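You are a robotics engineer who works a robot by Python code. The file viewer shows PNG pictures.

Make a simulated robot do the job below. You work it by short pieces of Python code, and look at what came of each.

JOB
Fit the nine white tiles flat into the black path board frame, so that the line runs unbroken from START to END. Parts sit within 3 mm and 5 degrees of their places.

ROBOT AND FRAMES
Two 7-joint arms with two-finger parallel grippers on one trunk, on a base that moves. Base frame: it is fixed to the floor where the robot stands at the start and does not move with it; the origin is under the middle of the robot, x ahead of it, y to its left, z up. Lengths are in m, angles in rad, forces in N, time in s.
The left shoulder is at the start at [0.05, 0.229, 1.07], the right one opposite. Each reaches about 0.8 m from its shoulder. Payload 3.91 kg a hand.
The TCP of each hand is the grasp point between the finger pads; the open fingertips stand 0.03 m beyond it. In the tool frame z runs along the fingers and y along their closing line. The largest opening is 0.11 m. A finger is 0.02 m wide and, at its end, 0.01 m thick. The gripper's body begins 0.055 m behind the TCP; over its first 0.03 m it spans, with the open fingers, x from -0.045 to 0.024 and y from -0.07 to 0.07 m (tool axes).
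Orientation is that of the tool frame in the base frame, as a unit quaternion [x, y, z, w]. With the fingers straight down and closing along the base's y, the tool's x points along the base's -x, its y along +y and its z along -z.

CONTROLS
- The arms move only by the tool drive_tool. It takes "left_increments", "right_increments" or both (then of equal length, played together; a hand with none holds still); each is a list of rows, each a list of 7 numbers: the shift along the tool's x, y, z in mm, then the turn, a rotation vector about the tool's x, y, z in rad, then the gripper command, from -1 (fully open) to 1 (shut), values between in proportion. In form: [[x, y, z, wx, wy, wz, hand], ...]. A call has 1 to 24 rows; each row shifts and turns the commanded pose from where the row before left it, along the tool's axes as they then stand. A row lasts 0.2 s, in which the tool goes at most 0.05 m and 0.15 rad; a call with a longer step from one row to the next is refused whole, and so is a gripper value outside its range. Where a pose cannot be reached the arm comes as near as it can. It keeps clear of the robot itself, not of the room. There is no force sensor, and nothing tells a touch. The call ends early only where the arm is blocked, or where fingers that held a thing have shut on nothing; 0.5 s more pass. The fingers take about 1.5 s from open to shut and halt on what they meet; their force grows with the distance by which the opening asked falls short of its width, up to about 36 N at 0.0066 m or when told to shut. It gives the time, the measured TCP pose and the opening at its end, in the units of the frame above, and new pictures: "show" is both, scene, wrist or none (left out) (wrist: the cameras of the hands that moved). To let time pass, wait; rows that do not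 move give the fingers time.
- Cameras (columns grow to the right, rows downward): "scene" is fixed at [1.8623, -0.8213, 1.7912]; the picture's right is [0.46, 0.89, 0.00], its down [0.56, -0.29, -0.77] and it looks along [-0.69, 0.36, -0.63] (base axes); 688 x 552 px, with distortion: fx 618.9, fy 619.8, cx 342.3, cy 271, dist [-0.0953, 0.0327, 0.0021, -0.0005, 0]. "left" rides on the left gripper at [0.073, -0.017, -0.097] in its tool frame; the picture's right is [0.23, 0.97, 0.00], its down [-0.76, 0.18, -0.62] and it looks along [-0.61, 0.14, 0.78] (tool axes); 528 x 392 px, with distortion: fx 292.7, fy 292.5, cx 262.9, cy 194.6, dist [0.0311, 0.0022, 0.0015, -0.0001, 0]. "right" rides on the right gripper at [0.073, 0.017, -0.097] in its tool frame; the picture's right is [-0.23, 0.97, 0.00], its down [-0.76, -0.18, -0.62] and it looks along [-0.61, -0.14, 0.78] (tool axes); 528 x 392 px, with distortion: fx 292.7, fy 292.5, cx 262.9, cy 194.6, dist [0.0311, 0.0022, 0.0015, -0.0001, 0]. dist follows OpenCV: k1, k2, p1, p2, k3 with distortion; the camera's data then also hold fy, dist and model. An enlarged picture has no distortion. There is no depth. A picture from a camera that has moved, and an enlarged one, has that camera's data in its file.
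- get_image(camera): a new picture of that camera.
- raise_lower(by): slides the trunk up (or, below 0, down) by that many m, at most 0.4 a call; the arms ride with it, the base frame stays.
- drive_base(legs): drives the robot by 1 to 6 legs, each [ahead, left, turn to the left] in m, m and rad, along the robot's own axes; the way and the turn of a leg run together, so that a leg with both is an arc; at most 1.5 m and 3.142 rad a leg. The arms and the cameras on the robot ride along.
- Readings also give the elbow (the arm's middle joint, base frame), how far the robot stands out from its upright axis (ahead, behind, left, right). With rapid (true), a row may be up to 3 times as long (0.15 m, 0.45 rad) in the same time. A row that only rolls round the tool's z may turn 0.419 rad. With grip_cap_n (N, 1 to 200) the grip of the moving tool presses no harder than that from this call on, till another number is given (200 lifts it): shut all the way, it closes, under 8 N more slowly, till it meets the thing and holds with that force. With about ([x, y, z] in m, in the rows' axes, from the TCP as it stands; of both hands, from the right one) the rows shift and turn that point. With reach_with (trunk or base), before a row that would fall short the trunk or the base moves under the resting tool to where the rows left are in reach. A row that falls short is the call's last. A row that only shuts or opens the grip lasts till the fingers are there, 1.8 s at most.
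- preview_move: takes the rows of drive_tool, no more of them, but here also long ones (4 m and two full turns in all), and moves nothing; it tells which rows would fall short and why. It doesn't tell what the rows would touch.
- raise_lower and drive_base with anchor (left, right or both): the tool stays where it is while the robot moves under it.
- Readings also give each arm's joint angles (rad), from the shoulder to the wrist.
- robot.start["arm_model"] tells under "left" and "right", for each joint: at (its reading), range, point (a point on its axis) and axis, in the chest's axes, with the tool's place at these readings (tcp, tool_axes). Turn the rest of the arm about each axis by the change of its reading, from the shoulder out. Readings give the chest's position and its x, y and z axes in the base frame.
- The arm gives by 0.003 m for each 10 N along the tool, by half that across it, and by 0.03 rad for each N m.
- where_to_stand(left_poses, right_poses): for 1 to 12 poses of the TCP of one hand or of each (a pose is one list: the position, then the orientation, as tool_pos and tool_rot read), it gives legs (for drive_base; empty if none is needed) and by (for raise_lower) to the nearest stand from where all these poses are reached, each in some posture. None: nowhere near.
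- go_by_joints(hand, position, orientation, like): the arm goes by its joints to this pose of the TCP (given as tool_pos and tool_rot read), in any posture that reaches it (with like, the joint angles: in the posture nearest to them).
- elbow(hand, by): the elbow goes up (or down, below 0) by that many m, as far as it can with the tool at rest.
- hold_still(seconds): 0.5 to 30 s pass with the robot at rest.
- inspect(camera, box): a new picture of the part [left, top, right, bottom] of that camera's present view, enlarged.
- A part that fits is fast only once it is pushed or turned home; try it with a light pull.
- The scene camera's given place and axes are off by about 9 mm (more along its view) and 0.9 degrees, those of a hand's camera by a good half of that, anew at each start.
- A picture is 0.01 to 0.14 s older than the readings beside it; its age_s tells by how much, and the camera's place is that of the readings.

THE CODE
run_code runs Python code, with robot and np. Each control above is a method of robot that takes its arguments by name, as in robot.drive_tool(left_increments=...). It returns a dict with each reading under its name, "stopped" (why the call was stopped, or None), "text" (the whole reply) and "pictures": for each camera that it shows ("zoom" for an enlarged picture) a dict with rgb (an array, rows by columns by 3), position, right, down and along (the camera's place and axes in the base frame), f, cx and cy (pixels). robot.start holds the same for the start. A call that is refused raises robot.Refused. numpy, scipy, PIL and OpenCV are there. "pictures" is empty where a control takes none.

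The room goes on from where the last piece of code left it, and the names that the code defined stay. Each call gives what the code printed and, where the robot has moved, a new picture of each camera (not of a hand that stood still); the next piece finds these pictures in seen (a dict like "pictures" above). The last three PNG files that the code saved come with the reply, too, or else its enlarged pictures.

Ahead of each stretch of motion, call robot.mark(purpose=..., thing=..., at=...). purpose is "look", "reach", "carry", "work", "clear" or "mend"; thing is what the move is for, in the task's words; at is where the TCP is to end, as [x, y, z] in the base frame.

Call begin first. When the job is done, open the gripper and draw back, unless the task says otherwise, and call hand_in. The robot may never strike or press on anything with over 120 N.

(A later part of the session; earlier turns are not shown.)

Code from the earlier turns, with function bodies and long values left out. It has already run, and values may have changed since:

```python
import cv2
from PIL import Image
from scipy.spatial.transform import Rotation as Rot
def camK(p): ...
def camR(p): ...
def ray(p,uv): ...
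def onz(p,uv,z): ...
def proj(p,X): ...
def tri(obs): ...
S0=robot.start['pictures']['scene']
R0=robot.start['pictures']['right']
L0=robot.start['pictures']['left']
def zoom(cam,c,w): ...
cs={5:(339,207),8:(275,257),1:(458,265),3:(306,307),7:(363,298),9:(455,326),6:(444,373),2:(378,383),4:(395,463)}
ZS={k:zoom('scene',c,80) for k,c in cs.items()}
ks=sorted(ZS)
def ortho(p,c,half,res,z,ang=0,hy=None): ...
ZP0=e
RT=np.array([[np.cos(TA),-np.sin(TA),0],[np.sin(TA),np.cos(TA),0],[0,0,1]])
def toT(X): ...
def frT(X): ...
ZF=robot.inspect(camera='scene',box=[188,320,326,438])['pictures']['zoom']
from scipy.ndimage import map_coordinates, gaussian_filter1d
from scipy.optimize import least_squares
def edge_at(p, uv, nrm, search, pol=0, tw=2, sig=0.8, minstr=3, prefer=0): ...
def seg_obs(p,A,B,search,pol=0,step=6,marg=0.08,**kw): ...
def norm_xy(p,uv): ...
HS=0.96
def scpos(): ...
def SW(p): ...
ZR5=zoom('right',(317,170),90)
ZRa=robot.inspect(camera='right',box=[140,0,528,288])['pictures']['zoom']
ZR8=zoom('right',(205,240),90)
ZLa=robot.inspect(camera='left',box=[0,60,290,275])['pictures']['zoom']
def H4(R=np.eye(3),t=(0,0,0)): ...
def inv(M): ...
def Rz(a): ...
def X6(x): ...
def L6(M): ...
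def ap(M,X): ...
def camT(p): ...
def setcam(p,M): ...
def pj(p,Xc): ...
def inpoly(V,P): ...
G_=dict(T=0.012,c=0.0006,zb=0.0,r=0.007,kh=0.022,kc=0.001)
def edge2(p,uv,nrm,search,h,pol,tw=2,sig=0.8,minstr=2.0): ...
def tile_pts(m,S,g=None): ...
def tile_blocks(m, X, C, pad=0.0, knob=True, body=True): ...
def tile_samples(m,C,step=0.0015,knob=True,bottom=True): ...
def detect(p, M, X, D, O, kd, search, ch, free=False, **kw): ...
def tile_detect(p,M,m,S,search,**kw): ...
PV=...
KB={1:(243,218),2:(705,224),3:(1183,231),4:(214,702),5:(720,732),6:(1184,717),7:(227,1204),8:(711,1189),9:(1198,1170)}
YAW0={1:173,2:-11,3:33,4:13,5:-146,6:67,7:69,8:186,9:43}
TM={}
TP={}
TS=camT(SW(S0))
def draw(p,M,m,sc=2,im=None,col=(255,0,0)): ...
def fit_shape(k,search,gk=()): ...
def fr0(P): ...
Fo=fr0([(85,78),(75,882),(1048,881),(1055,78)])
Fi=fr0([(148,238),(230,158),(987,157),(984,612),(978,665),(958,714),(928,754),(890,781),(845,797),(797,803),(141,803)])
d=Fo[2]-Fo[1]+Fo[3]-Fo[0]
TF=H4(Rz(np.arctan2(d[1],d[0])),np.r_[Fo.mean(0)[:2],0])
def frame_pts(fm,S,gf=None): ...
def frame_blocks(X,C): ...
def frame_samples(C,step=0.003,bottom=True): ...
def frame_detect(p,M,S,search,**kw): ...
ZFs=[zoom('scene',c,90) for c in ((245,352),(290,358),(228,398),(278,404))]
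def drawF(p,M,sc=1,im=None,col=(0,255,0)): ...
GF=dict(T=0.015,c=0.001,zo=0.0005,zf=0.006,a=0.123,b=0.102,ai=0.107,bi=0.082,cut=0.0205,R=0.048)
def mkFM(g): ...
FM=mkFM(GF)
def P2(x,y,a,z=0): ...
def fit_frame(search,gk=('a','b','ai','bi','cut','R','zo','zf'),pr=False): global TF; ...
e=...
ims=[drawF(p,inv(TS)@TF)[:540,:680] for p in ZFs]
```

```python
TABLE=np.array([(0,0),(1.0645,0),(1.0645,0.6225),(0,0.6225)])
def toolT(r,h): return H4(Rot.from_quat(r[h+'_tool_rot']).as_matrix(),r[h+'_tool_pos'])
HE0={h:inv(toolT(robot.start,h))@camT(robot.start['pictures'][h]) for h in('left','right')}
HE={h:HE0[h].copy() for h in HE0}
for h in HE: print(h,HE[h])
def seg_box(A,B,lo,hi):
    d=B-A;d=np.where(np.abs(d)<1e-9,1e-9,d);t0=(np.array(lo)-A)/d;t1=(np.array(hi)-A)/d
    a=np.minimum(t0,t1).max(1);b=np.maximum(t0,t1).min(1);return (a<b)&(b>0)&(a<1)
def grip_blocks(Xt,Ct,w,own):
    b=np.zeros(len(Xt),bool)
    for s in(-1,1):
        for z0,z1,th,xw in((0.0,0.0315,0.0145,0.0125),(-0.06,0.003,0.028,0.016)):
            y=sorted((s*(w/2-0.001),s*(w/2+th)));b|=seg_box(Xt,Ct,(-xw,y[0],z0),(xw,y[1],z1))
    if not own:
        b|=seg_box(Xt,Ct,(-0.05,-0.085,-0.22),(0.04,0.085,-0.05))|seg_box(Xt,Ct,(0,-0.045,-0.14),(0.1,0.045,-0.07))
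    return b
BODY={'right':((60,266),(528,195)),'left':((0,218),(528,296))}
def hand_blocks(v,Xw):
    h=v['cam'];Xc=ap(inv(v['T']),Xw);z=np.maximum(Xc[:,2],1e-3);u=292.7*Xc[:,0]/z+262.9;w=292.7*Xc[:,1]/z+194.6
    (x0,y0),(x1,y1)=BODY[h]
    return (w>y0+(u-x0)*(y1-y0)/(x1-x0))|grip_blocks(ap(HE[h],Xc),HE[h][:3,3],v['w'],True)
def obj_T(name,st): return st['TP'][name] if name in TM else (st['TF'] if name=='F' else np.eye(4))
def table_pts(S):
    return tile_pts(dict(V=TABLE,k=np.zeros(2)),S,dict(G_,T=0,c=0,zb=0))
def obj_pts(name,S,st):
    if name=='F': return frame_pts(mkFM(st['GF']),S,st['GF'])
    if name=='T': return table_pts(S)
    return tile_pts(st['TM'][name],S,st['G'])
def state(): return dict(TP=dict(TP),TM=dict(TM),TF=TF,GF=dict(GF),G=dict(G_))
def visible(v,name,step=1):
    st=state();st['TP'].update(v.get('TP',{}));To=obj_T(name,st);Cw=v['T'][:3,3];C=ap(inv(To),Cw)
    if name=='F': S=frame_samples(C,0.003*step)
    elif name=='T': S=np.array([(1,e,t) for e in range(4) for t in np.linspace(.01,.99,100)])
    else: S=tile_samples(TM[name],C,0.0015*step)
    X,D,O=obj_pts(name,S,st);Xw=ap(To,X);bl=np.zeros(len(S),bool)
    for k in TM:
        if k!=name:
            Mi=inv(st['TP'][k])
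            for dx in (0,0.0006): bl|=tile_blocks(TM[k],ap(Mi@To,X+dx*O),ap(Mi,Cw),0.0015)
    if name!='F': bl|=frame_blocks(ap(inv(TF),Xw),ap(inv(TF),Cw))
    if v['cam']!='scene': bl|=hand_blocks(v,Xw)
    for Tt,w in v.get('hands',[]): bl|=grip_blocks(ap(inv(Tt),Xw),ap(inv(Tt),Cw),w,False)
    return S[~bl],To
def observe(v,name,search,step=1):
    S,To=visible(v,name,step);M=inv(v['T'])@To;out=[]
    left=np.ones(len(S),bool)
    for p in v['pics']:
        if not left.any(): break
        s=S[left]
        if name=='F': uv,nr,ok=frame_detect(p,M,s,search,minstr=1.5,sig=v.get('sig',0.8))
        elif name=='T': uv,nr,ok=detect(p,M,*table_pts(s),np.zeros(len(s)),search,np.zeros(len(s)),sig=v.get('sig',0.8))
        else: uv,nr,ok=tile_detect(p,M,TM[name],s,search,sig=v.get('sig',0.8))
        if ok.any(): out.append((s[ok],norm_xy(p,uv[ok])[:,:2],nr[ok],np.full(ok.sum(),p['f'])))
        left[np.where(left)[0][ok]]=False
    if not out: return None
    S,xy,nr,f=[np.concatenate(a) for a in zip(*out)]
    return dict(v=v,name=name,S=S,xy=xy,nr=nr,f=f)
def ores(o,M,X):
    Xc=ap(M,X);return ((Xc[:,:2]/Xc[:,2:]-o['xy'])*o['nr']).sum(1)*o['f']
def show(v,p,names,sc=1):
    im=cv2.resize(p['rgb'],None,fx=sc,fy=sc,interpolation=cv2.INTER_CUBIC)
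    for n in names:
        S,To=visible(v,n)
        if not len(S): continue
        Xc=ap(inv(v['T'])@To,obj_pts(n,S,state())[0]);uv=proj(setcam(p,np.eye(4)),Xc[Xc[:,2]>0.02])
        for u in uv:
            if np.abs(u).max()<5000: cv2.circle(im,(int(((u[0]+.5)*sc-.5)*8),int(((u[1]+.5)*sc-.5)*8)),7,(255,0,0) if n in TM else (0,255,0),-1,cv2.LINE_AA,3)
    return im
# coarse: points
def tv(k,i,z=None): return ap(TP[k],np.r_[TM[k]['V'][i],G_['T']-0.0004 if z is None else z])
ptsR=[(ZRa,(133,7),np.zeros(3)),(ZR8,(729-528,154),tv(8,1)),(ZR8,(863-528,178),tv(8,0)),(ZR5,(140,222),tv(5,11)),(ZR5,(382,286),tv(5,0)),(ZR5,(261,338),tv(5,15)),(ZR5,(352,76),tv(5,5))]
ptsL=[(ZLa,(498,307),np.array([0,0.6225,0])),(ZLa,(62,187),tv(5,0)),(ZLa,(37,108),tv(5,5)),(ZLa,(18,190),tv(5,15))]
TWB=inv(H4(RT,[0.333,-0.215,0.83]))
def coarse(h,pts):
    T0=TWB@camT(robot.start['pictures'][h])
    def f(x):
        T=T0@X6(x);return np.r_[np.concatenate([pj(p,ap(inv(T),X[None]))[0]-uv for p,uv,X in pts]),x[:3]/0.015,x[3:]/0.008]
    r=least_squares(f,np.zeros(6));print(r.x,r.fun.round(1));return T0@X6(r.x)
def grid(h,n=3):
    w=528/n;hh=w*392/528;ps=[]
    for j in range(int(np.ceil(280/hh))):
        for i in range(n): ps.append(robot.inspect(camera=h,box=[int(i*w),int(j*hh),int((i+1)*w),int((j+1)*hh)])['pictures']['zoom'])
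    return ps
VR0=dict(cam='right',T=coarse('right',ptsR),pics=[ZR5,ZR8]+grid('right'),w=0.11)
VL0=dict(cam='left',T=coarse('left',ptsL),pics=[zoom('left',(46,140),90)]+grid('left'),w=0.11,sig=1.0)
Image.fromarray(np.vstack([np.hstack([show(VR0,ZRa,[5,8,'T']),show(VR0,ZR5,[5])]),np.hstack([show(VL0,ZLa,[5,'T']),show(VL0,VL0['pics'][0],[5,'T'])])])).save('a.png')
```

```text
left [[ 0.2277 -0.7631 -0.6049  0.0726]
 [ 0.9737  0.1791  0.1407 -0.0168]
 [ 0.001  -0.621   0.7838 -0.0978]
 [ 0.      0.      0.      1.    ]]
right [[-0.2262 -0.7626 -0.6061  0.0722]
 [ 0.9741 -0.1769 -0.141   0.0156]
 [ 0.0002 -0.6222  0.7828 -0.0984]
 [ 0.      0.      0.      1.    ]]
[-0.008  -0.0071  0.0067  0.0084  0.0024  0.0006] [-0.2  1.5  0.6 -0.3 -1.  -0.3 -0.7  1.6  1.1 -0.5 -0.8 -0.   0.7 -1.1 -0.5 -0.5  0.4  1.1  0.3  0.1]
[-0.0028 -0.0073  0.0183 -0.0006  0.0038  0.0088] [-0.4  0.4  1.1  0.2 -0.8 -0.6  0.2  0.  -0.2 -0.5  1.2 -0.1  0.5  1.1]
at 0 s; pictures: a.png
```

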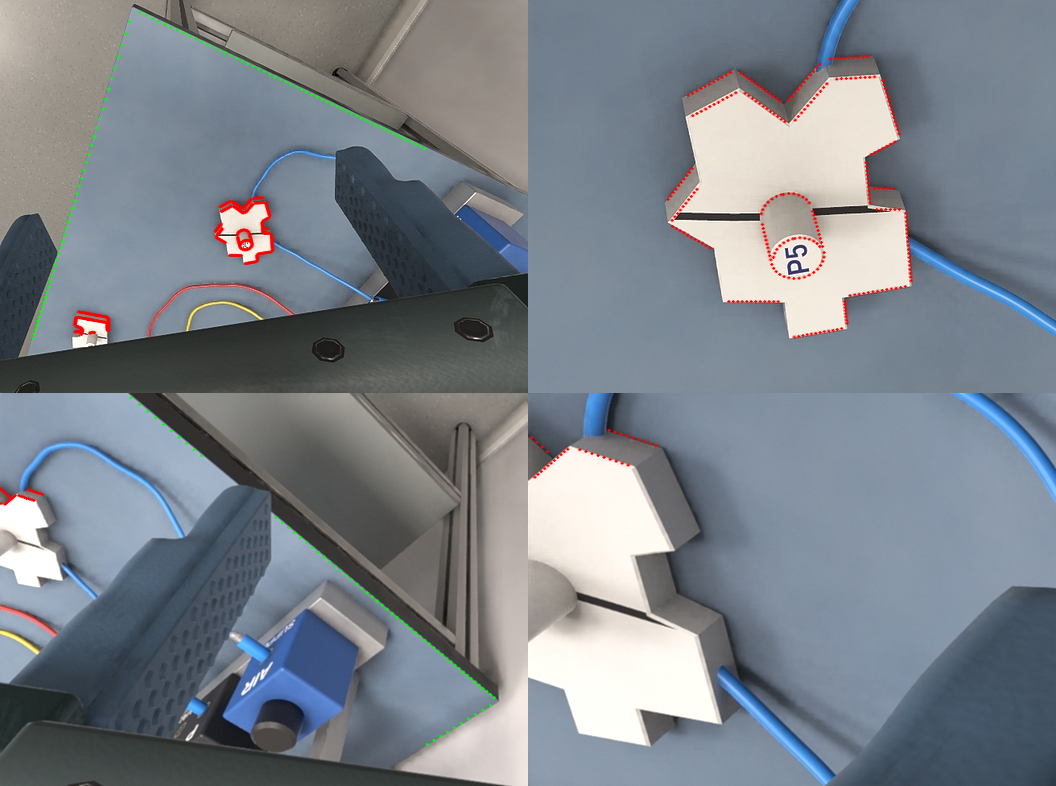

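```python
def tile_samples(m,C,step=0.0015,knob=True,bottom=True):
    V=m['V'];S=[]
    for e in range(len(V)):
        A=V[e];B=V[(e+1)%len(V)];L=np.linalg.norm(B-A);d=(B-A)/L;n=np.array([d[1],-d[0]])
        for s in np.linspace(0.0018,L-0.0018,max(2,int(L/step))):
            v=C-np.r_[A+s*d,G_['T']];ang=np.degrees(np.arctan2(v[:2]@n,v[2]))
            if ang>7:
                S.append((0,e,s/L))
                if bottom: S.append((3,e,s/L))
            elif ang<-45: S.append((1,e,s/L))
            else: S.append((2,e,s/L))
    S=np.array(S);X,D,O=tile_pts(m,S)
    bl=tile_blocks(m,X,C,0.0012)|tile_blocks(m,X+0.001*D,C)|tile_blocks(m,X-0.001*D,C);S=list(S[~bl])
    if knob:
        v=C-np.r_[m['k'],G_['T']+G_['kh']];az=np.arctan2(v[1],v[0]);hd=np.linalg.norm(v[:2])
        for th in np.arange(0,6.28,0.2):
            ang=np.degrees(np.arctan2(hd*np.cos(th)-G_['r'],v[2]))
            if ang>7: S+=[(4,az+th,0),(7,az+th,0)]
            elif ang<-45: S.append((5,az+th,0))
            elif ang<-1: S.append((6,az+th,0))
        if hd>0.02:
            for sg in(-1,1):
                for t in np.linspace(.08,.88,10): S.append((8,az+sg*np.arccos(G_['r']/hd),t))
    return np.array(S)
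def grip_blocks(Xt,Ct,w,own):
    b=np.zeros(len(Xt),bool)
    for s in(-1,1):
        for z0,z1,th,xw in((0.0,0.031,0.012,0.0115),(-0.06,0.003,0.019,0.012)):
            y=sorted((s*(w/2-0.001),s*(w/2+th)));b|=seg_box(Xt,Ct,(-xw,y[0],z0),(xw,y[1],z1))
    if not own:
        b|=seg_box(Xt,Ct,(-0.05,-0.085,-0.22),(0.04,0.085,-0.05))|seg_box(Xt,Ct,(0,-0.045,-0.14),(0.1,0.045,-0.07))
    return b
def solve(obs,cams=(),poses=None,shapes=(),gk=(),fk=(),prior=None,fs=0.4,campri=(0.02,0.03),cov=False):
    poses=poses or {};sl={};n=0
    def add(key,m):
        nonlocal n;sl[key]=slice(n,n+m);n+=m
    for v in cams: add(('c',id(v)),6)
    for k,d in poses.items(): add(('p',k),d)
    for k in shapes: add(('s',k),TM[k]['V'].size)
    add('g',len(gk));add('f',len(fk))
    sc6=np.array([1e-3]*3+[1e-2]*3)
    def un(x):
        st=state()
        for k,d in poses.items():
            y=x[sl['p',k]];y6=np.zeros(6);y6[{3:[0,1,5],4:[0,1,2,5],6:[0,1,2,3,4,5]}[d]]=y
            if k=='F': st['TF']=TF@X6(y6*sc6)
            else: st['TP'][k]=TP[k]@X6(y6*sc6)
        for k in shapes: st['TM'][k]=dict(V=TM[k]['V']+x[sl['s',k]].reshape(-1,2)*1e-3,k=TM[k]['k'])
        for a,y in zip(gk,x[sl['g']]): st['G'][a]+=y*1e-3
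        for a,y in zip(fk,x[sl['f']]): st['GF'][a]+=y*1e-3
        st['C']={id(v):v['T']@X6(x[sl['c',id(v)]]*sc6) for v in cams};return st
    wp=np.full(n,0.1)
    for v in cams: wp[sl['c',id(v)]]=sc6/np.repeat(campri,3)
    for k in shapes: wp[sl['s',k]]=1.0
    for o in obs:
        o['X']=None if (o['name'] in shapes or (o['name']=='F' and fk) or (o['name'] in TM and gk)) else obj_pts(o['name'],o['S'],state())[0]
    def f(x):
        st=un(x);r=[]
        for o in obs:
            v=o['v'];To=v.get('TP',{}).get(o['name']);To=obj_T(o['name'],st) if To is None else To
            X=o['X'] if o['X'] is not None else obj_pts(o['name'],o['S'],st)[0]
            o['r']=ores(o,inv(st['C'].get(id(v),v['T']))@To,X);r.append(o['r']*o.get('w',1))
        r.append(x*wp)
        if prior: r.append(prior(st))
        return np.concatenate(r)
    x=np.zeros(n);m=sum(len(o['S']) for o in obs)
    for it in range(2):
        r0=f(x);J=np.array([(f(x+1e-3*np.eye(n)[i])-r0)/1e-3 for i in range(n)]).T;dx=np.zeros(n)
        for j in range(30):
            s=fs*max(1,8*0.7**j) if it==0 else fs
            r=r0+J@dx;w=1/(1+(r/s)**2);w[m:]=1;A=J.T@(J*w[:,None]);dx=-np.linalg.solve(A,J.T@(w*r0))
        x=x+dx
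    f(x);st=un(x)
    TP.update(st['TP']);TM.update(st['TM']);G_.update(st['G']);GF.update(st['GF']);FM.update(mkFM(GF));TF[:]=st['TF']
    for v in cams: v['T']=st['C'][id(v)]
    sd=np.sqrt(np.diag(np.linalg.inv(A)))
    return {k:(x[s],sd[s]) for k,s in sl.items()}
def rep(obs): print(' | '.join('%s/%s n%d %.2f (%d%%)'%(o['v']['cam'][0],o['name'],len(o['S']),np.median(np.abs(o['r'])),100*(np.abs(o['r'])<1).mean()) for o in obs))
VS0=dict(cam='scene',T=TS,pics=[ZS[k] for k in ks]+ZFs)
def gather(lst,s): return [o for o in (observe(v,n,s) for v,ns in lst for n in ns) if o]
for s in (8,5,3):
    ob=gather([(VS0,[5,8]),(VR0,[5,8,'T']),(VL0,[5,'T'])],s);solve(ob,[VR0,VL0],{5:3,8:3},[5,8]);rep(ob)
for k in (1,2,3,4,6,7,9):
    for s in (4,3):
        ob=gather([(VS0,[k])],s);solve(ob,[],{k:3},[k])
    rep(ob)
for h,v in (('right',VR0),('left',VL0)):
    M=camT(robot.start['pictures'][h])@inv(v['T']);print(h,v['T'][:3,3],L6(M),np.degrees(L6(M)[3:]))
print(np.linalg.norm(VR0['T'][:3,3]-VL0['T'][:3,3]),np.linalg.norm(R0['position']-L0['position']))
print(np.linalg.norm(VR0['T'][:3,3]-TS[:3,3]),np.linalg.norm(R0['position']-S0['position']))
print(np.linalg.norm(VL0['T'][:3,3]-TS[:3,3]),np.linalg.norm(L0['position']-S0['position']))
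for k in ks: print(k,(TM[k]['V']*1e3).round(1).tolist())
Image.fromarray(np.hstack([show(VR0,ZR5,[5],2),show(VL0,VL0['pics'][0],[5,'T'],2)])).save('a.png')
ZGr=zoom('scene',(292,70),90);ZGl=zoom('scene',(405,50),90)
Image.fromarray(np.hstack([ZGr['rgb'][:540],ZGl['rgb'][:540]])).save('b.png')
```

```text
s/5 n336 0.42 (66%) | s/8 n275 0.08 (92%) | r/5 n323 0.20 (79%) | r/8 n134 0.36 (77%) | r/T n115 0.39 (95%) | l/5 n161 0.15 (86%) | l/T n77 0.07 (100%)
s/5 n333 0.39 (66%) | s/8 n274 0.07 (93%) | r/5 n323 0.21 (81%) | r/8 n131 0.38 (78%) | r/T n116 0.32 (93%) | l/5 n164 0.14 (87%) | l/T n79 0.07 (100%)
s/5 n334 0.38 (68%) | s/8 n273 0.07 (95%) | r/5 n323 0.21 (83%) | r/8 n131 0.25 (87%) | r/T n119 0.32 (95%) | l/5 n166 0.13 (89%) | l/T n79 0.06 (100%)
s/1 n270 0.08 (94%)
s/2 n294 0.04 (94%)
s/3 n306 0.04 (93%)
s/4 n307 0.06 (94%)
s/6 n325 0.04 (96%)
s/7 n290 0.05 (94%)
s/9 n295 0.05 (94%)
right [-0.0479  0.0224  0.4285] [ 0.3375 -0.2099  0.8387  0.0126 -0.0193 -0.6191] [  0.7205  -1.1065 -35.472 ]
left [-0.2452  0.2954  0.4063] [ 0.3271 -0.2144  0.8545 -0.011  -0.0075 -0.6193] [ -0.6277  -0.4308 -35.4844]
0.3374938156626716 0.34010720368730796
1.7842040747513608 1.771472102518129
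1.941989600005589 1.9300479631345955
1 [[30.0, -23.9], [30.0, -6.0], [43.7, 2.0], [30.0, 9.9], [36.0, 27.8], [12.3, 31.9], [0.2, 19.7], [-10.0, 34.1], [-32.7, 34.8], [-32.8, -23.8]]
2 [[-35.2, 18.2], [-35.1, -20.7], [-12.0, -22.0], [-2.1, -35.9], [9.8, -23.9], [33.8, -27.8], [33.8, -8.2], [21.7, -8.3], [21.6, 10.3], [35.7, 10.4], [39.4, 27.3]]
3 [[29.4, 27.4], [-18.9, 28.1], [-39.0, 8.6], [-39.7, -32.0], [35.3, -24.4]]
4 [[-38.7, 20.1], [-32.4, -31.7], [-12.6, -31.8], [-0.4, -19.8], [11.7, -31.0], [33.5, -30.2], [33.7, -14.1], [45.7, -10.2], [45.8, 1.7], [33.8, 5.6], [33.9, 19.6]]
5 [[-33.1, -33.8], [-5.9, -33.8], [-2.0, -23.7], [14.6, -23.4], [18.6, -33.3], [40.0, -29.1], [41.9, -15.2], [29.6, -3.4], [43.4, 8.9], [37.4, 24.5], [15.6, 23.3], [3.5, 34.1], [-8.1, 22.1], [-27.9, 21.8], [-31.8, 3.2], [-45.8, 3.0], [-45.4, -14.6], [-33.5, -14.3]]
6 [[39.7, 28.2], [17.2, 24.0], [13.1, 34.1], [-2.6, 34.1], [-3.5, 24.0], [-34.3, 23.8], [-40.1, 6.2], [-25.7, -1.9], [-40.1, -10.2], [-40.0, -27.9], [29.8, -27.6]]
7 [[41.9, 32.9], [-25.3, 22.9], [-37.3, -32.6], [-5.0, -33.6], [6.5, -32.5], [17.6, -28.3], [26.9, -21.5], [34.4, -12.4], [39.3, -1.7], [41.2, 9.9]]
8 [[33.5, -14.7], [32.2, 30.7], [13.6, 30.3], [9.9, 18.2], [-8.4, 17.7], [-12.8, 29.7], [-36.4, 25.3], [-29.9, 9.3], [-43.5, -3.1], [-31.4, -14.7], [-33.0, -28.6]]
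9 [[28.4, 22.3], [-40.0, 21.3], [-40.3, 7.8], [-28.1, 3.9], [-28.0, -8.6], [-40.0, -12.8], [-39.8, -28.3], [-15.8, -24.0], [-11.7, -36.0], [6.1, -35.8], [10.0, -23.7], [29.0, -23.4]]
at 0 s; pictures: b.png
```

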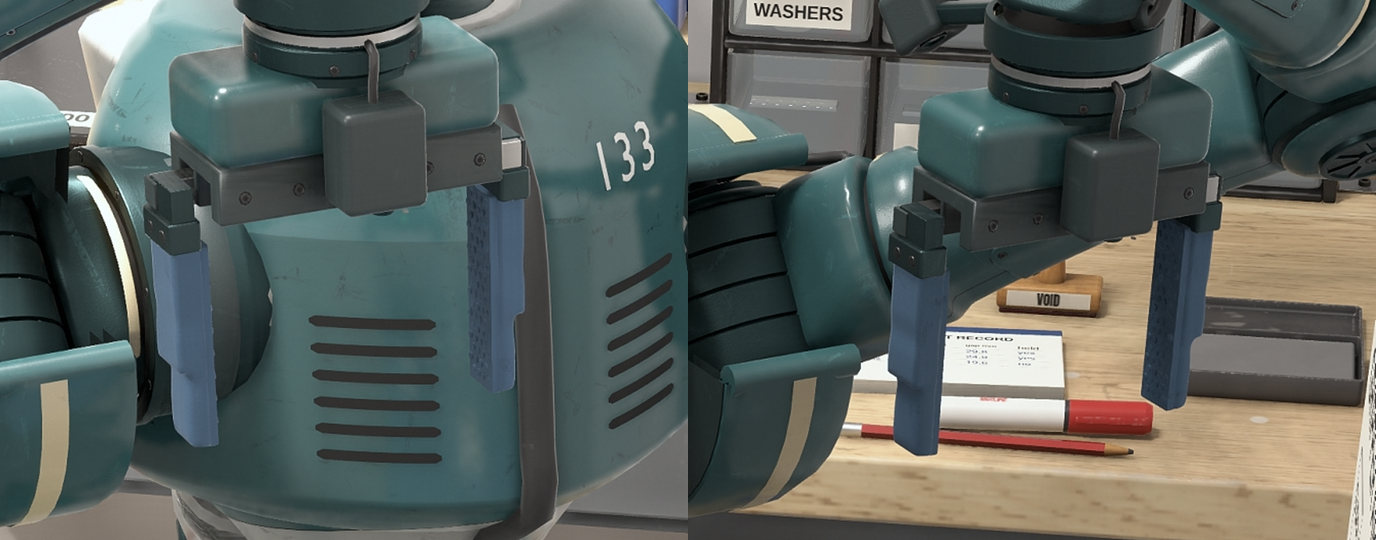

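```python
for s in (5,3,3):
    ob=gather([(VS0,[5,8]),(VR0,[5,8,'T']),(VL0,[5,'T'])],s);o=solve(ob,[VR0,VL0],{5:6,8:3},[5,8]);rep(ob)
print(L6(TP[5]),TP[5][:3,2],o['p',5][1])
for h,v in (('right',VR0),('left',VL0)):
    M=camT(robot.start['pictures'][h])@inv(v['T']);print(h,v['T'][:3,3],L6(M),np.degrees(L6(M)[3:]),o['c',id(v)][1])
tips=[(ZGr,'right',(469,378),(0.01,0.055)),(ZGr,'right',(493,393),(-0.01,0.055)),(ZGr,'right',(218,445),(-0.01,-0.055)),
(ZGl,'left',(454,395),(0.01,0.055)),(ZGl,'left',(475,410),(-0.01,0.055)),(ZGl,'left',(249,455),(-0.01,-0.055))]
def f(x):
    M=P2(x[0],x[1],x[3],x[2]);s=x[4];r=[]
    for p,h,uv,xy in tips:
        Xw=ap(inv(M)@toolT(robot.start,h),[[*xy,0.03]])/s;r.append((proj(SW(p),Xw)[0]-uv)/4)
    r.append((ap(M,TS[:3,3]*s)-S0['position'])/0.007)
    r.append((ap(M,VR0['T'][:3,3]*s)-R0['position'])/0.004)
    r.append((ap(M,VL0['T'][:3,3]*s)-L0['position'])/0.005)
    return np.concatenate(r)
r=least_squares(f,[0.33,-0.21,0.84,-0.619,1]);print(r.x,np.sqrt(np.diag(np.linalg.inv(r.jac.T@r.jac))),r.fun.round(1))
TBW=P2(r.x[0],r.x[1],r.x[3],r.x[2]);SC=r.x[4]
# assembly
LAY={1:(-72,-56,0),2:(-70,0,0),3:(-66,52,0),4:(2,60,0),5:(-2,4,0),6:(-2,-52,0),7:(66,-47,0),8:(72,2,0),9:(76,58,0)}
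LAY={k:np.array([v[0]*1e-3,v[1]*1e-3,0]) for k,v in LAY.items()}
def placed(k,L): return ap(P2(*L[k]),np.c_[TM[k]['V'],np.zeros(len(TM[k]['V']))])[:,:2]
def edges(V):
    A=V;B=np.roll(V,-1,0);L=np.linalg.norm(B-A,axis=1);d=(B-A)/L[:,None];return A,B,L,d,np.c_[d[:,1],-d[:,0]]
def pairs(L):
    PP={k:placed(k,L) for k in ks};PP[0]=FM['i'];out=[]
    for k in ks:
        A,B,Ln,d,n=edges(PP[k])
        for e in range(len(A)):
            m=(A[e]+B[e])/2;best=None
            for j in PP:
                if j==k: continue
                A2,B2,L2,d2,n2=edges(PP[j]);t=np.clip(((m-A2)*d2).sum(1),0,L2);dist=np.linalg.norm(A2+t[:,None]*d2-m,axis=1)+(n2@n[e]>-0.985)
                i=dist.argmin()
                if best is None or dist[i]<best[0]: best=(dist[i],j,i)
            if best[0]<0.006: out.append((k,e,best[1],int(best[2])))
    return out
def gaps(L,pr):
    PP={k:placed(k,L) for k in ks};PP[0]=FM['i'];E={k:edges(v) for k,v in PP.items()};g=[]
    for k,e,j,i in pr: g.append([(E[k][0][e]+t*(E[k][1][e]-E[k][0][e])-E[j][0][i])@E[j][4][i] for t in(.15,.85)])
    return np.array(g)*1e3
def assemble(verbose=True):
    for it in range(3):
        pr=pairs(LAY);isf=np.array([p[2]==0 for p in pr])
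        un=lambda x:{k:LAY[k]+x[3*i:3*i+3]*[1e-3,1e-3,1e-2] for i,k in enumerate(ks)}
        r=least_squares(lambda x:(gaps(un(x),pr)-np.where(isf,x[27],x[28])[:,None]).ravel(),np.r_[np.zeros(27),1,1],loss='soft_l1',f_scale=0.1)
        LAY.update(un(r.x))
    print('gap frame, tile',r.x[27:],'res',np.median(np.abs(r.fun)))
    if verbose:
        for k in ks: print(k,LAY[k]*[1e3,1e3,57.3],[(p[1],p[2],*g.round(1).tolist()) for p,g in zip(pr,gaps(LAY,pr)) if p[0]==k])
assemble()
im=np.full((1080,1360,3),255,np.uint8)
for V in [FM['i']]+[placed(k,LAY) for k in ks]:
    cv2.polylines(im,[((V*[6000,-6000]+[680,540])*8).astype(np.int32)],True,(0,0,0),1,cv2.LINE_AA,3)
Image.fromarray(im).save('a.png')
```

```text
s/5 n334 0.17 (90%) | s/8 n274 0.08 (93%) | r/5 n323 0.12 (86%) | r/8 n131 0.37 (87%) | r/T n116 0.13 (94%) | l/5 n164 0.09 (87%) | l/T n79 0.06 (100%)
s/5 n333 0.16 (90%) | s/8 n272 0.07 (96%) | r/5 n323 0.12 (87%) | r/8 n134 0.31 (95%) | r/T n119 0.16 (95%) | l/5 n167 0.09 (89%) | l/T n79 0.06 (100%)
s/5 n333 0.16 (90%) | s/8 n273 0.07 (95%) | r/5 n323 0.11 (87%) | r/8 n134 0.31 (94%) | r/T n119 0.15 (95%) | l/5 n166 0.09 (89%) | l/T n80 0.06 (100%)
[ 0.171   0.2047  0.0007 -0.002   0.0004 -2.5503] [0.0015 0.0002 1.    ] [0.1192 0.0699 0.0677 0.1355 0.1176 0.6234]
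right [-0.0468  0.0181  0.4295] [ 0.3377 -0.2096  0.838   0.003  -0.0191 -0.6204] [  0.1736  -1.094  -35.5452] [1.0281 1.0325 0.1531 0.1942 0.188  0.1185]
left [-0.2472  0.3015  0.407 ] [ 0.3283 -0.2169  0.8505 -0.0017 -0.0074 -0.6142] [ -0.0953  -0.4245 -35.1882] [1.2281 2.6053 0.5001 0.4342 0.1917 0.1633]
[ 0.3254 -0.2118  0.8486 -0.6182  0.9915] [0.0027 0.0013 0.0019 0.0034 0.0032] [-0.3 -0.6 -0.6  0.3  0.4  0.  -0.8 -0.2  0.6  0.   0.3 -0.4 -0.6  0.6  1.3 -1.  -1.   1.9  0.3  0.1 -0.8]
gap frame, tile [0.5083 0.5025] res 0.03473376776263426
1 [-72.5181 -56.1346   0.0849] [(0, 6, 0.5, 0.5), (1, 6, 0.5, 0.7), (2, 6, 0.6, 0.5), (3, 6, 0.5, 0.5), (4, 2, 0.6, 0.5), (5, 2, 0.5, 0.5), (6, 2, 0.4, 0.4), (7, 2, 0.5, 1.0), (8, 0, 0.5, 0.4), (9, 0, 0.7, 0.7)]
2 [-70.1369   0.2493  -0.2699] [(0, 0, 0.5, 0.4), (1, 1, 1.0, 0.5), (2, 1, 0.4, 0.4), (3, 1, 0.5, 0.5), (4, 1, 0.5, 0.6), (5, 5, 0.4, 0.4), (6, 5, 0.5, 0.5), (7, 5, 0.5, 0.5), (8, 5, 0.5, 0.5), (9, 5, 0.5, 0.6), (10, 3, 0.6, 0.6)]
3 [-66.1322  51.8286   0.8801] [(0, 0, 0.9, 0.9), (1, 0, 0.7, 0.7), (2, 0, 0.5, 0.5), (3, 2, 0.6, 0.6), (4, 4, 0.5, 0.5)]
4 [ 2.1845 60.385   0.3141] [(0, 3, 0.5, 0.5), (1, 5, 0.5, 0.4), (2, 5, 0.6, 0.6), (3, 5, 0.4, 0.5), (4, 5, 0.5, 0.5), (5, 9, 0.4, 0.4), (6, 9, 0.5, 0.5), (7, 9, 0.5, 0.5), (8, 9, 0.4, 0.5), (9, 9, 0.5, 0.8), (10, 0, 0.4, 0.4)]
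5 [-2.0907  6.0127 -1.0042] [(0, 6, 0.5, 0.4), (2, 6, 0.5, 0.5), (3, 6, 0.8, 0.7), (4, 6, 0.5, 0.5), (5, 8, 0.6, 0.5), (6, 8, 0.5, 0.5), (7, 8, 0.5, 0.5), (8, 8, 0.6, 0.5), (9, 4, 0.5, 0.5), (10, 4, 0.5, 0.4), (11, 4, 0.6, 0.6), (12, 4, 0.4, 0.5), (13, 2, 0.6, 0.5), (14, 2, 0.5, 0.5), (15, 2, 0.5, 0.5), (16, 2, 0.5, 0.5), (17, 2, 0.4, 0.4)]
6 [ -1.8643 -52.3389  -0.3412] [(0, 5, 0.5, 0.5), (1, 5, 0.7, 0.8), (2, 5, 0.5, 0.5), (4, 5, 0.4, 0.5), (5, 1, 0.5, 0.5), (6, 1, 0.5, 0.6), (7, 1, 0.7, 0.5), (8, 1, 0.5, 0.5), (9, 0, 0.6, 0.5), (10, 7, 0.5, 0.4)]
7 [ 64.4159 -46.3099   1.8566] [(0, 8, 0.5, 0.5), (1, 6, 0.4, 0.5), (2, 0, 0.5, 0.5), (3, 0, 0.5, 0.5), (4, 0, 0.5, 0.5), (5, 0, 0.4, 0.5), (6, 0, 0.5, 0.5), (7, 0, 0.5, 0.5), (8, 0, 0.5, 0.5), (9, 0, 0.5, 0.5)]
8 [72.0519  3.934  -1.4974] [(0, 0, 0.6, 0.6), (1, 9, 0.5, 0.5), (2, 9, 0.4, 0.5), (3, 9, 0.5, 0.5), (4, 9, 0.5, 0.5), (5, 9, 0.5, 0.4), (6, 5, 0.5, 0.6), (7, 5, 0.5, 0.5), (8, 5, 0.5, 0.5), (9, 5, 0.5, 0.6), (10, 7, 0.5, 0.5)]
9 [76.566  58.2315 -0.9058] [(0, 0, 0.5, 0.5), (1, 4, 0.8, 0.5), (2, 4, 0.5, 0.4), (3, 4, 0.5, 0.5), (4, 4, 0.5, 0.5), (5, 4, 0.4, 0.4), (6, 8, 0.4, 0.5), (7, 8, 0.5, 0.5), (8, 8, 0.5, 0.5), (9, 8, 0.5, 0.4), (10, 8, 0.5, 0.5), (11, 0, 0.5, 0.4)]
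at 0 s; pictures: a.png
```

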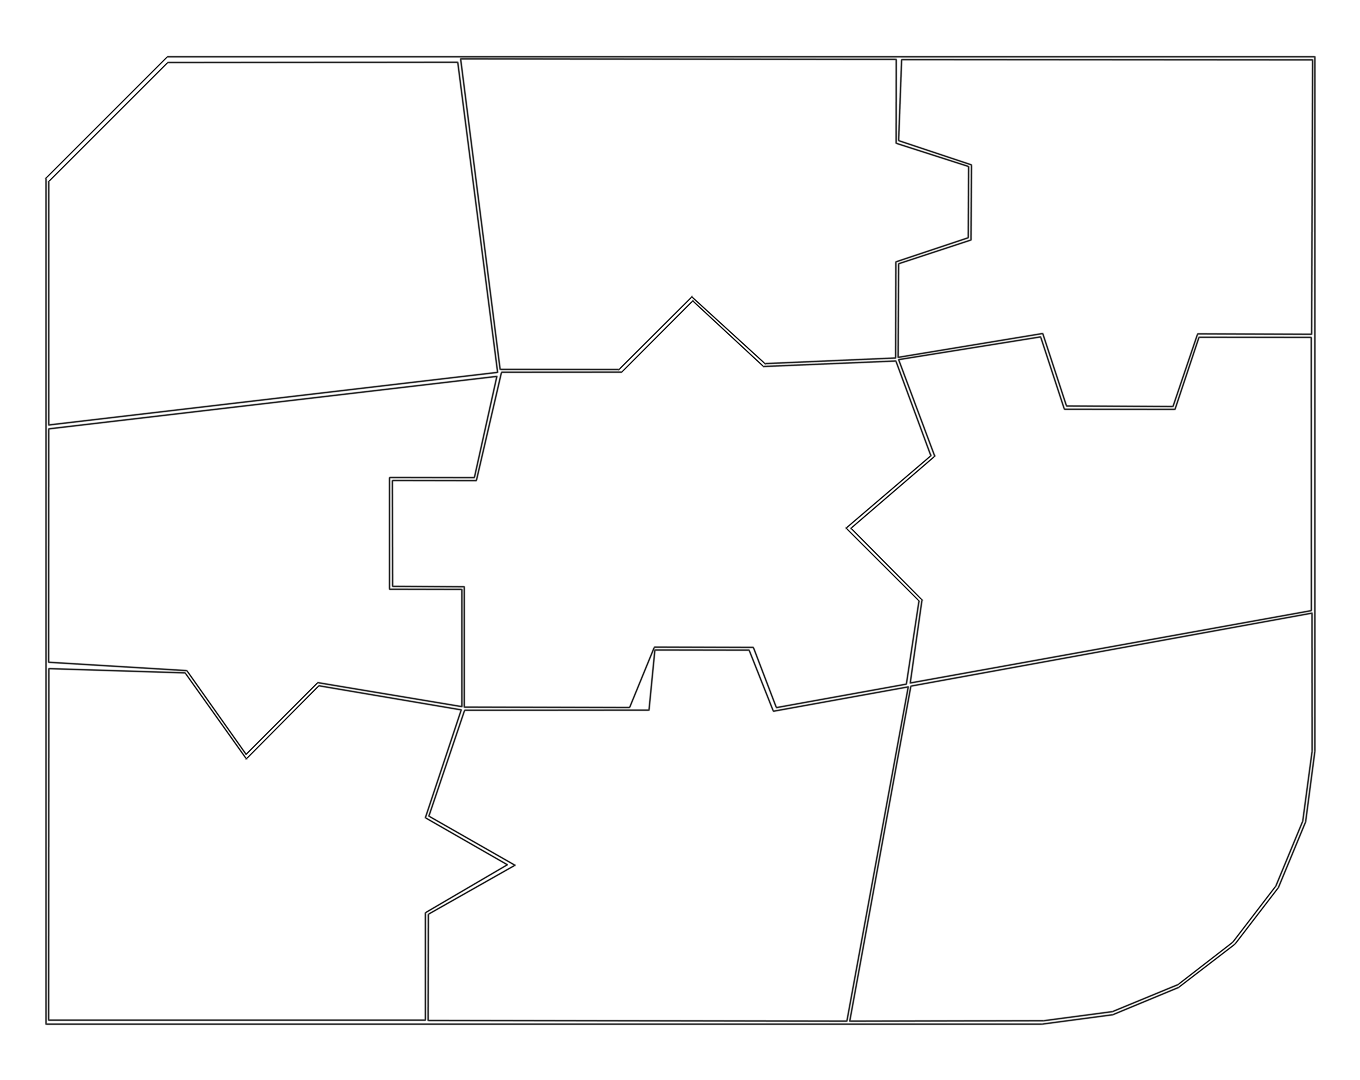

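```python
TM[6]['V'][4]=[-0.0062,0.0240]
ZT=0.8486/SC
P=SW(ZP0)
def vert(p,base,uv):
    d=ray(p,uv)[0];o=p['position'];t=((base[:2]-o[:2])@d[:2])/(d[:2]@d[:2]);return o+t*d
pb=onz(P,[(653/2,969/2)],0)[0];print('post foot (+u,+v)',pb,'top',vert(P,pb,(750/2,326/2)))
zt=vert(P,pb,(750/2,326/2))[2]
print('post top',onz(P,np.array([(712,324),(750,326),(749,309),(708,77),(738,79),(738,66)])/2,zt))
print('sheet top',onz(P,np.array([(703,340),(712,340),(700,53)])/2,zt))
print('rail foot',onz(P,np.array([(496,1025),(615,1035)])/2,0))
rb=onz(P,np.array([(615,1035)])/2,0)[0];print(vert(P,rb,(619/2,997/2)))
bb=onz(P,np.array([(597,955),(499,948)])/2,0.025);print('box',bb,vert(P,bb[0],(607/2,854/2)))
print('floor things',onz(SW(S0),[(20,279),(107,174),(175,222),(150,195)],-ZT))
print('bench top',onz(SW(S0),[(126,57),(452,82)],0.05))
PR=setcam(ZRa,VR0['T']);PL=setcam(ZLa,VL0['T'])
print('wall foot R',onz(PR,np.array([(716,160),(826,0)])/2,-ZT),onz(PR,np.array([(742,170),(857,0)])/2,-ZT+0.08))
print('wall foot L',onz(PL,np.array([(957,112),(1056,22)])/2,-ZT),onz(PL,np.array([(958,140),(1056,52)])/2,-ZT+0.08))
print('leg foot',tri([(PR,(678/2,143/2)),(PL,(926/2,66/2))]))
print('shelf corner',tri([(PR,(815/2,233/2)),(PL,(921/2,215/2))]))
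zs=tri([(PR,(815/2,233/2)),(PL,(921/2,215/2))])[0][2]
print('shelf front',onz(PR,[(464/2,63/2)],zs))
print('blue knob',tri([(PL,(547/2,686/2)),(P,(583/2,470/2))]))
a=robot.inspect(camera='scene',box=[130,440,330,552])['pictures']['zoom']
b=robot.inspect(camera='left',box=[200,0,420,160])['pictures']['zoom']
ZLeg=a;ZWl=b
```

```text
post foot (+u,+v) [0.4597 0.5003 0.    ] top [0.4596 0.4989 0.4314]
post top [[0.4605 0.4797 0.4314]
 [0.4596 0.4989 0.4314]
 [0.4393 0.4989 0.4314]
 [0.1016 0.4808 0.4314]
 [0.1018 0.4994 0.4314]
 [0.0783 0.4999 0.4314]]
sheet top [[0.48   0.475  0.4314]
 [0.4792 0.4795 0.4314]
 [0.0587 0.4761 0.4314]]
rail foot [[ 0.5272  0.4062 -0.    ]
 [ 0.5253  0.478   0.    ]]
[0.5252 0.4771 0.0303]
box [[0.4817 0.4634 0.025 ]
 [0.4842 0.4035 0.025 ]] [0.4816 0.4613 0.1029]
floor things [[-0.3291 -1.348  -0.8558]
 [-1.2966 -1.3539 -0.8558]
 [-0.8819 -0.7862 -0.8558]
 [-1.1133 -1.0148 -0.8558]]
bench top [[-0.777  -0.8266  0.05  ]
 [-0.7186  0.5237  0.05  ]]
wall foot R [[ 0.0118  0.6451 -0.8558]
 [-0.2068  0.6524 -0.8558]] [[ 0.0049  0.6482 -0.7758]
 [-0.2117  0.6488 -0.7758]]
wall foot L [[ 0.0257  0.6318 -0.8558]
 [-0.1226  0.63   -0.8558]] [[ 0.028   0.635  -0.7758]
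 [-0.1119  0.633  -0.7758]]
leg foot (array([ 0.0115,  0.5625, -0.821 ]), [0.0013256156391819, 0.0013256156391819038])
shelf corner (array([ 0.0062,  0.558 , -0.4022]), [0.0036631455071995875, 0.0036631455071996226])
shelf front [[ 0.0115  0.1619 -0.4022]]
blue knob (array([0.0695, 0.4317, 0.1336]), [0.0006343935231540141, 0.0006343935231540187])
at 0 s; pictures: 068_zoom.png, 069_zoom.png
```

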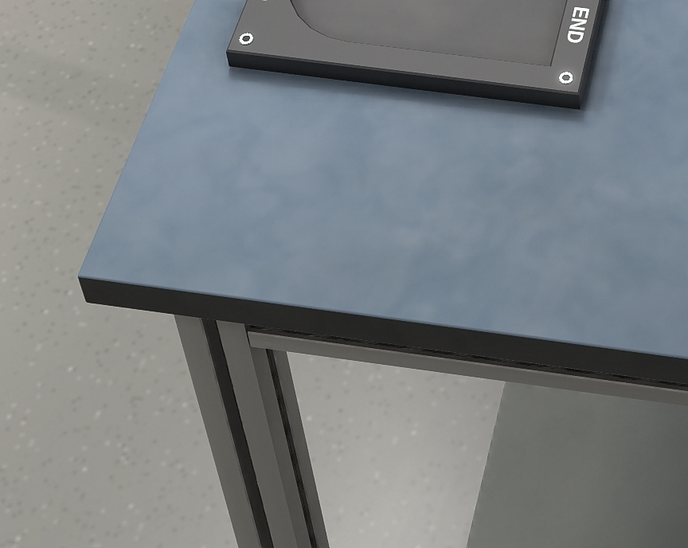

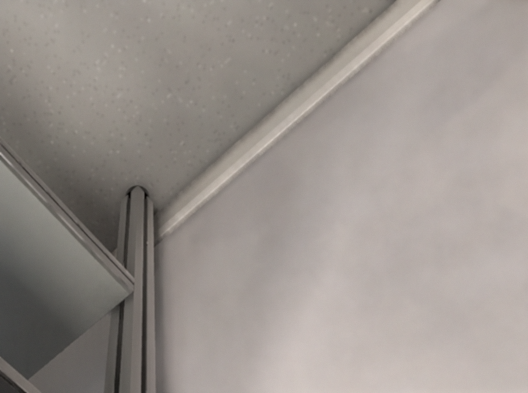

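```python
AM=robot.start['arm_model']
def rodr(a,t):
    K=np.array([[0,-a[2],a[1]],[a[2],0,-a[0]],[-a[1],a[0],0]]);return np.eye(3)+np.sin(t)*K+(1-np.cos(t))*K@K
AX={h:np.array(AM[h]['axis'])/np.linalg.norm(AM[h]['axis'],axis=1)[:,None] for h in AM};PT={h:np.array(AM[h]['point']) for h in AM}
def fk(h,q,full=False):
    m=AM[h];R=np.eye(3);t=np.zeros(3);ps=[];ax=[]
    for i in range(7):
        ps.append(R@PT[h][i]+t);ax.append(R@AX[h][i]);Ri=rodr(AX[h][i],q[i]-m['at'][i]);t=t+R@(PT[h][i]-Ri@PT[h][i]);R=R@Ri
    T=H4(R@np.array(m['tool_axes']).T,R@np.array(m['tcp'])+t)
    return (T,np.array(ps),np.array(ax)) if full else T
def ik(h,T,q0,n=60):
    lo,hi=np.array(AM[h]['range']).T;q=np.clip(np.array(q0,float),lo+.01,hi-.01)
    for it in range(n):
        F,ps,ax=fk(h,q,True);e=np.r_[T[:3,3]-F[:3,3],0.3*cv2.Rodrigues(T[:3,:3]@F[:3,:3].T)[0].ravel()]
        J=np.vstack([np.cross(ax,F[:3,3]-ps).T,0.3*ax.T]);Ji=J.T@np.linalg.inv(J@J.T+1e-4*np.eye(6))
        g=np.exp(-(q-lo)/0.25)-np.exp(-(hi-q)/0.25);g[3]=0
        dq=Ji@e+(0.25*(np.eye(7)-Ji@J)@g if it<n-4 else 0);dq*=min(1,0.4/np.abs(dq).max());q=np.clip(q+dq,lo,hi)
    mg=np.minimum(q-lo,hi-q)
    return q,np.linalg.norm(e),mg.min(),ps
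def toolR(az,tilt=0):
    # az: compass direction (table frame) of the tool's +x (camera side); tilt leans the fingers toward az
    return Rz(az)@Rot.from_rotvec([0,-tilt,0]).as_matrix()@np.diag([1.,-1,-1])
for k in ks: print(k,TP[k][:3,3],np.degrees(L6(TP[k])[5]),(TF@P2(*LAY[k]))[:2,3])
rng=np.random.default_rng(1)
def sols(h,Tw,stand,n=12):
    C=P2(stand[0],stand[1],stand[2],stand[3]);lo,hi=np.array(AM[h]['range']).T;out=[]
    for i in range(n):
        q,e,m,ps=ik(h,inv(C)@Tw,AM[h]['at'] if i==0 else rng.uniform(lo,hi))
        if e<1e-3 and not any(np.abs(q-o[0]).max()<0.5 for o in out): out.append((q,m,ap(C,ps[3]),i))
    return out
T1=H4(toolR(np.pi,np.radians(70)),[0.41,0.56,0.038])
for h,st in (('left',(0.55,-0.25,0.2,0.2)),('right',(0.65,-0.25,np.pi-0.2,0.2))):
    print(h)
    for s in sols(h,T1,st): print(s[0].round(2),round(s[1],2),s[2].round(2),s[3])
st=(0.5,-0.25,0.2,0.22)
for k in ks[1:]:
    for nm,xy in (('pick',TP[k][:2,3]),('place',(TF@P2(*LAY[k]))[:2,3])):
        s=sols('left',H4(toolR(np.radians(-120)),[*xy,0.05]),st,3)
        print(k,nm,[(x[0].round(2),round(x[1],2),x[2].round(2)) for x in s[:1]])
```

```text
1 [0.3834 0.542  0.    ] 173.02321908802892 [0.7312 0.0795]
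2 [0.7872 0.3773 0.    ] -10.988387742006964 [0.7335 0.1359]
3 [0.5869 0.1936 0.    ] 32.9783871484403 [0.7375 0.1874]
4 [0.9649 0.4249 0.    ] 13.152430982228623 [0.8059 0.196 ]
5 [0.171  0.2047 0.0007] -146.12339091143255 [0.8016 0.1416]
6 [0.7411 0.5055 0.    ] 67.02783937362207 [0.8018 0.0833]
7 [0.5376 0.3148 0.    ] 69.00184456792475 [0.8681 0.0893]
8 [0.4184 0.0839 0.    ] -173.98315690939089 [0.8757 0.1395]
9 [0.6027 0.5341 0.    ] 43.049352750442765 [0.8802 0.1938]
left
[ 0.96  1.62 -1.54  0.72  0.95 -1.79 -1.1 ] 0.22 [0.5  0.29 0.2 ] 0
[-0.56  1.75 -0.51  0.72 -1.7   1.62  2.11] 0.39 [0.53 0.29 0.23] 1
[0.79 0.92 1.39 0.72 1.29 1.46 1.4 ] 0.54 [0.62 0.26 0.08] 4
[1.36 0.94 1.89 0.72 0.29 1.22 1.65] 0.68 [0.66 0.27 0.16] 6
[ 1.89  1.11  2.32  0.72  2.42 -1.29 -1.15] 0.24 [0.62 0.29 0.23] 8
right
[ 1.23  1.57 -1.75  0.7   0.18  1.07 -1.76] 0.67 [0.69 0.29 0.19] 0
[ 1.71  1.02  2.22  0.7   2.07  1.59 -2.01] 0.35 [0.55 0.28 0.21] 1
[ 1.58  0.97  2.09  0.7  -0.82 -1.66  1.19] 0.34 [0.54 0.28 0.19] 2
[-0.72  1.73 -0.24  0.7  -2.45 -1.14  1.22] 0.41 [0.67 0.29 0.22] 3
[ 0.03  1.2   0.56  0.7   2.06 -1.24  1.77] 0.67 [0.68 0.28 0.1 ] 4
[ 0.09  1.16  0.62  0.7  -1.2   1.28 -1.36] 0.67 [0.68 0.27 0.09] 7
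[-0.5   1.61 -0.14  0.7   0.32  1.08 -1.81] 0.65 [0.69 0.29 0.2 ] 10
2 pick [(array([ 1.71,  1.45, -1.66,  1.44,  1.58, -1.62,  0.84]), np.float64(0.39), array([0.5 , 0.29, 0.23]))]
2 place [(array([ 1.7 ,  1.52, -1.62,  2.34,  1.63, -1.62,  1.67]), np.float64(0.18), array([0.48, 0.29, 0.22]))]
3 pick [(array([ 1.25,  2.24, -1.3 ,  2.51,  1.7 , -1.43,  1.14]), np.float64(0.0), array([0.29, 0.2 , 0.28]))]
3 place [(array([ 1.62,  1.59, -1.55,  2.21,  1.61, -1.63,  1.47]), np.float64(0.31), array([0.46, 0.29, 0.22]))]
4 pick []
4 place [(array([ 1.76,  1.37, -1.72,  1.97,  1.62, -1.59,  1.45]), np.float64(0.41), array([0.52, 0.29, 0.23]))]
5 pick []
5 place [(array([ 1.79,  1.31, -1.75,  2.1 ,  1.64, -1.57,  1.64]), np.float64(0.41), array([0.54, 0.29, 0.24]))]
6 pick [(array([ 1.72,  1.35, -1.7 ,  0.84,  1.58, -1.6 ,  0.33]), np.float64(0.4), array([0.53, 0.29, 0.23]))]
6 place [(array([ 1.83,  1.18, -1.79,  2.19,  1.66, -1.53,  1.85]), np.float64(0.32), array([0.58, 0.28, 0.25]))]
7 pick [(array([ 1.25,  2.33, -1.39,  2.12,  1.73, -1.41,  0.65]), np.float64(0.24), array([0.27, 0.18, 0.29]))]
7 place [(array([ 1.82,  1.01, -1.81,  1.93,  1.68, -1.5 ,  1.75]), np.float64(0.51), array([0.63, 0.27, 0.26]))]
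8 pick []
8 place [(array([ 1.8 ,  1.08, -1.8 ,  1.83,  1.67, -1.52,  1.58]), np.float64(0.49), array([0.61, 0.28, 0.25]))]
9 pick [(array([ 1.55,  1.67, -1.48,  0.96,  1.53, -1.63,  0.15]), np.float64(0.37), array([0.43, 0.29, 0.22]))]
9 place [(array([ 1.79,  1.13, -1.79,  1.71,  1.66, -1.54,  1.41]), np.float64(0.47), array([0.59, 0.28, 0.25]))]
at 0 s; pictures: none, as the robot has not moved
```

```python
def rescale(s,views=()):
    global HS,ZT,TABLE
    HS*=s;ZT*=s;TABLE=TABLE*s;TS[:3,3]*=s;TF[:3,3]*=s
    for k in ks: TP[k][:3,3]*=s;TM[k]['V']=TM[k]['V']*s;LAY[k][:2]*=s
    for g in(G_,GF):
        for a in g: g[a]*=s
    FM.update(mkFM(GF))
    for v in views: v['T'][:3,3]*=s
rescale(SC,[VR0,VL0])
def onpl(p,uv,ax,val):
    d=ray(p,uv);o=np.array(p['position']);return o+d*((val-o[ax])/d[:,ax])[:,None]
pt=setcam(ZGl,inv(toolT(robot.start,'left'))@TBW@TS)
o=np.array([688,0])
print('rail bottom',onpl(pt,np.array([(963,251),(1207,216),(916,196)])-o,2,-0.055))
print('rail top/body',onpl(pt,np.array([(961,200),(1208,165),(965,125),(1210,92)])-o,0,-0.022))
print('motor box',onpl(pt,np.array([(1073,238),(1160,226),(1078,145),(1162,133)])-o,0,-0.045))
pl=setcam(L0,HE['left']);print('left cam rail edge',onpl(pl,[(28,241),(260,268),(528,312)],2,-0.055))
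pr_=setcam(R0,HE['right']);print('right cam rail edge',onpl(pr_,[(62,277),(260,244),(508,209)],2,-0.055))
print('tips L',onpl(pl,[(151,113),(151,152),(386,163),(367,194)],2,0.03))
print('tips R',onpl(pr_,[(167,157),(181,184),(385,110),(384,147)],2,0.03))
ZB=robot.inspect(camera='scene',box=[215,90,375,218])['pictures']['zoom']
pb_=setcam(ZB,TBW@TS);im=cv2.resize(ZB['rgb'],None,fx=2,fy=2,interpolation=cv2.INTER_CUBIC)
for z in (0.8,0.7,0.6,0.5):
    for y in(-0.2,-0.1,0,0.1,0.2):
        u=proj(pb_,[[0,y,z]])[0]*2;cv2.circle(im,tuple(u.astype(int)),4,(255,0,0),-1);cv2.putText(im,'%.1f,%.1f'%(y,z),tuple((u+5).astype(int)),0,0.5,(255,255,0),1)
Image.fromarray(im).save('a.png')
def pose7(T): return [*T[:3,3].tolist(),*Rot.from_matrix(T[:3,:3]).as_quat().tolist()]
r=robot.where_to_stand(left_poses=[pose7(TBW@T1)]);print(r)
r=robot.preview_move(left_increments=[[0,-100,50,0,0,0.5,0],[-600,0,0,0,0,0,0]]);print(r)
print(L6(inv(TBW)))
```

```text
rail bottom [[-0.022  -0.0576 -0.055 ]
 [-0.0287  0.0522 -0.055 ]
 [ 0.0415 -0.0405 -0.055 ]]
rail top/body [[-0.022  -0.0602 -0.0749]
 [-0.022   0.055  -0.0725]
 [-0.022  -0.0607 -0.1032]
 [-0.022   0.0524 -0.1009]]
motor box [[-0.045  -0.0223 -0.0619]
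 [-0.045   0.0183 -0.0608]
 [-0.045  -0.0236 -0.0973]
 [-0.045   0.015  -0.0967]]
left cam rail edge [[ 0.0164 -0.054  -0.055 ]
 [ 0.0182 -0.0048 -0.055 ]
 [ 0.0174  0.0672 -0.055 ]]
right cam rail edge [[ 0.025  -0.0446 -0.055 ]
 [ 0.0253  0.004  -0.055 ]
 [ 0.0245  0.053  -0.055 ]]
tips L [[ 0.0085 -0.0541  0.03  ]
 [-0.0123 -0.0542  0.03  ]
 [ 0.0084  0.0627  0.03  ]
 [-0.0124  0.0622  0.03  ]]
tips R [[ 0.0075 -0.0494  0.03  ]
 [-0.01   -0.0492  0.03  ]
 [ 0.008   0.0575  0.03  ]
 [-0.0114  0.0575  0.03  ]]
{'stopped': None, 'text': 'legs: [[0.6, -0.6, 0.0], [0.0, 0.0, -0.524]]\nby: -0.1', 'legs': [[0.6, -0.6, 0.0], [0.0, 0.0, -0.524]], 'by': -0.1, 'pictures': {}}
{'stopped': None, 'text': 'left hand would fall short: row 2 (row 2: the arm is stretched; short by 0.381 m and 0.0 rad; no clear posture reaches the last pose from here; it does with the base 0.318 m ahead and -0.318 to the left and the trunk moved by 0.15; with reach_with the robot looks for a place from which the rows are in reach)', 'left hand would fall short': 'row 2 (row 2: the arm is stretched; short by 0.381 m and 0.0 rad; no clear posture reaches the last pose from here; it does with the base 0.318 m ahead and -0.318 to the left and the trunk moved by 0.15; with reach_with the robot looks for a place from which the rows are in reach)', 'pictures': {}}
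[-0.3879 -0.016  -0.8486 -0.     -0.      0.6182]
at 0 s; pictures: scene, a.png
```

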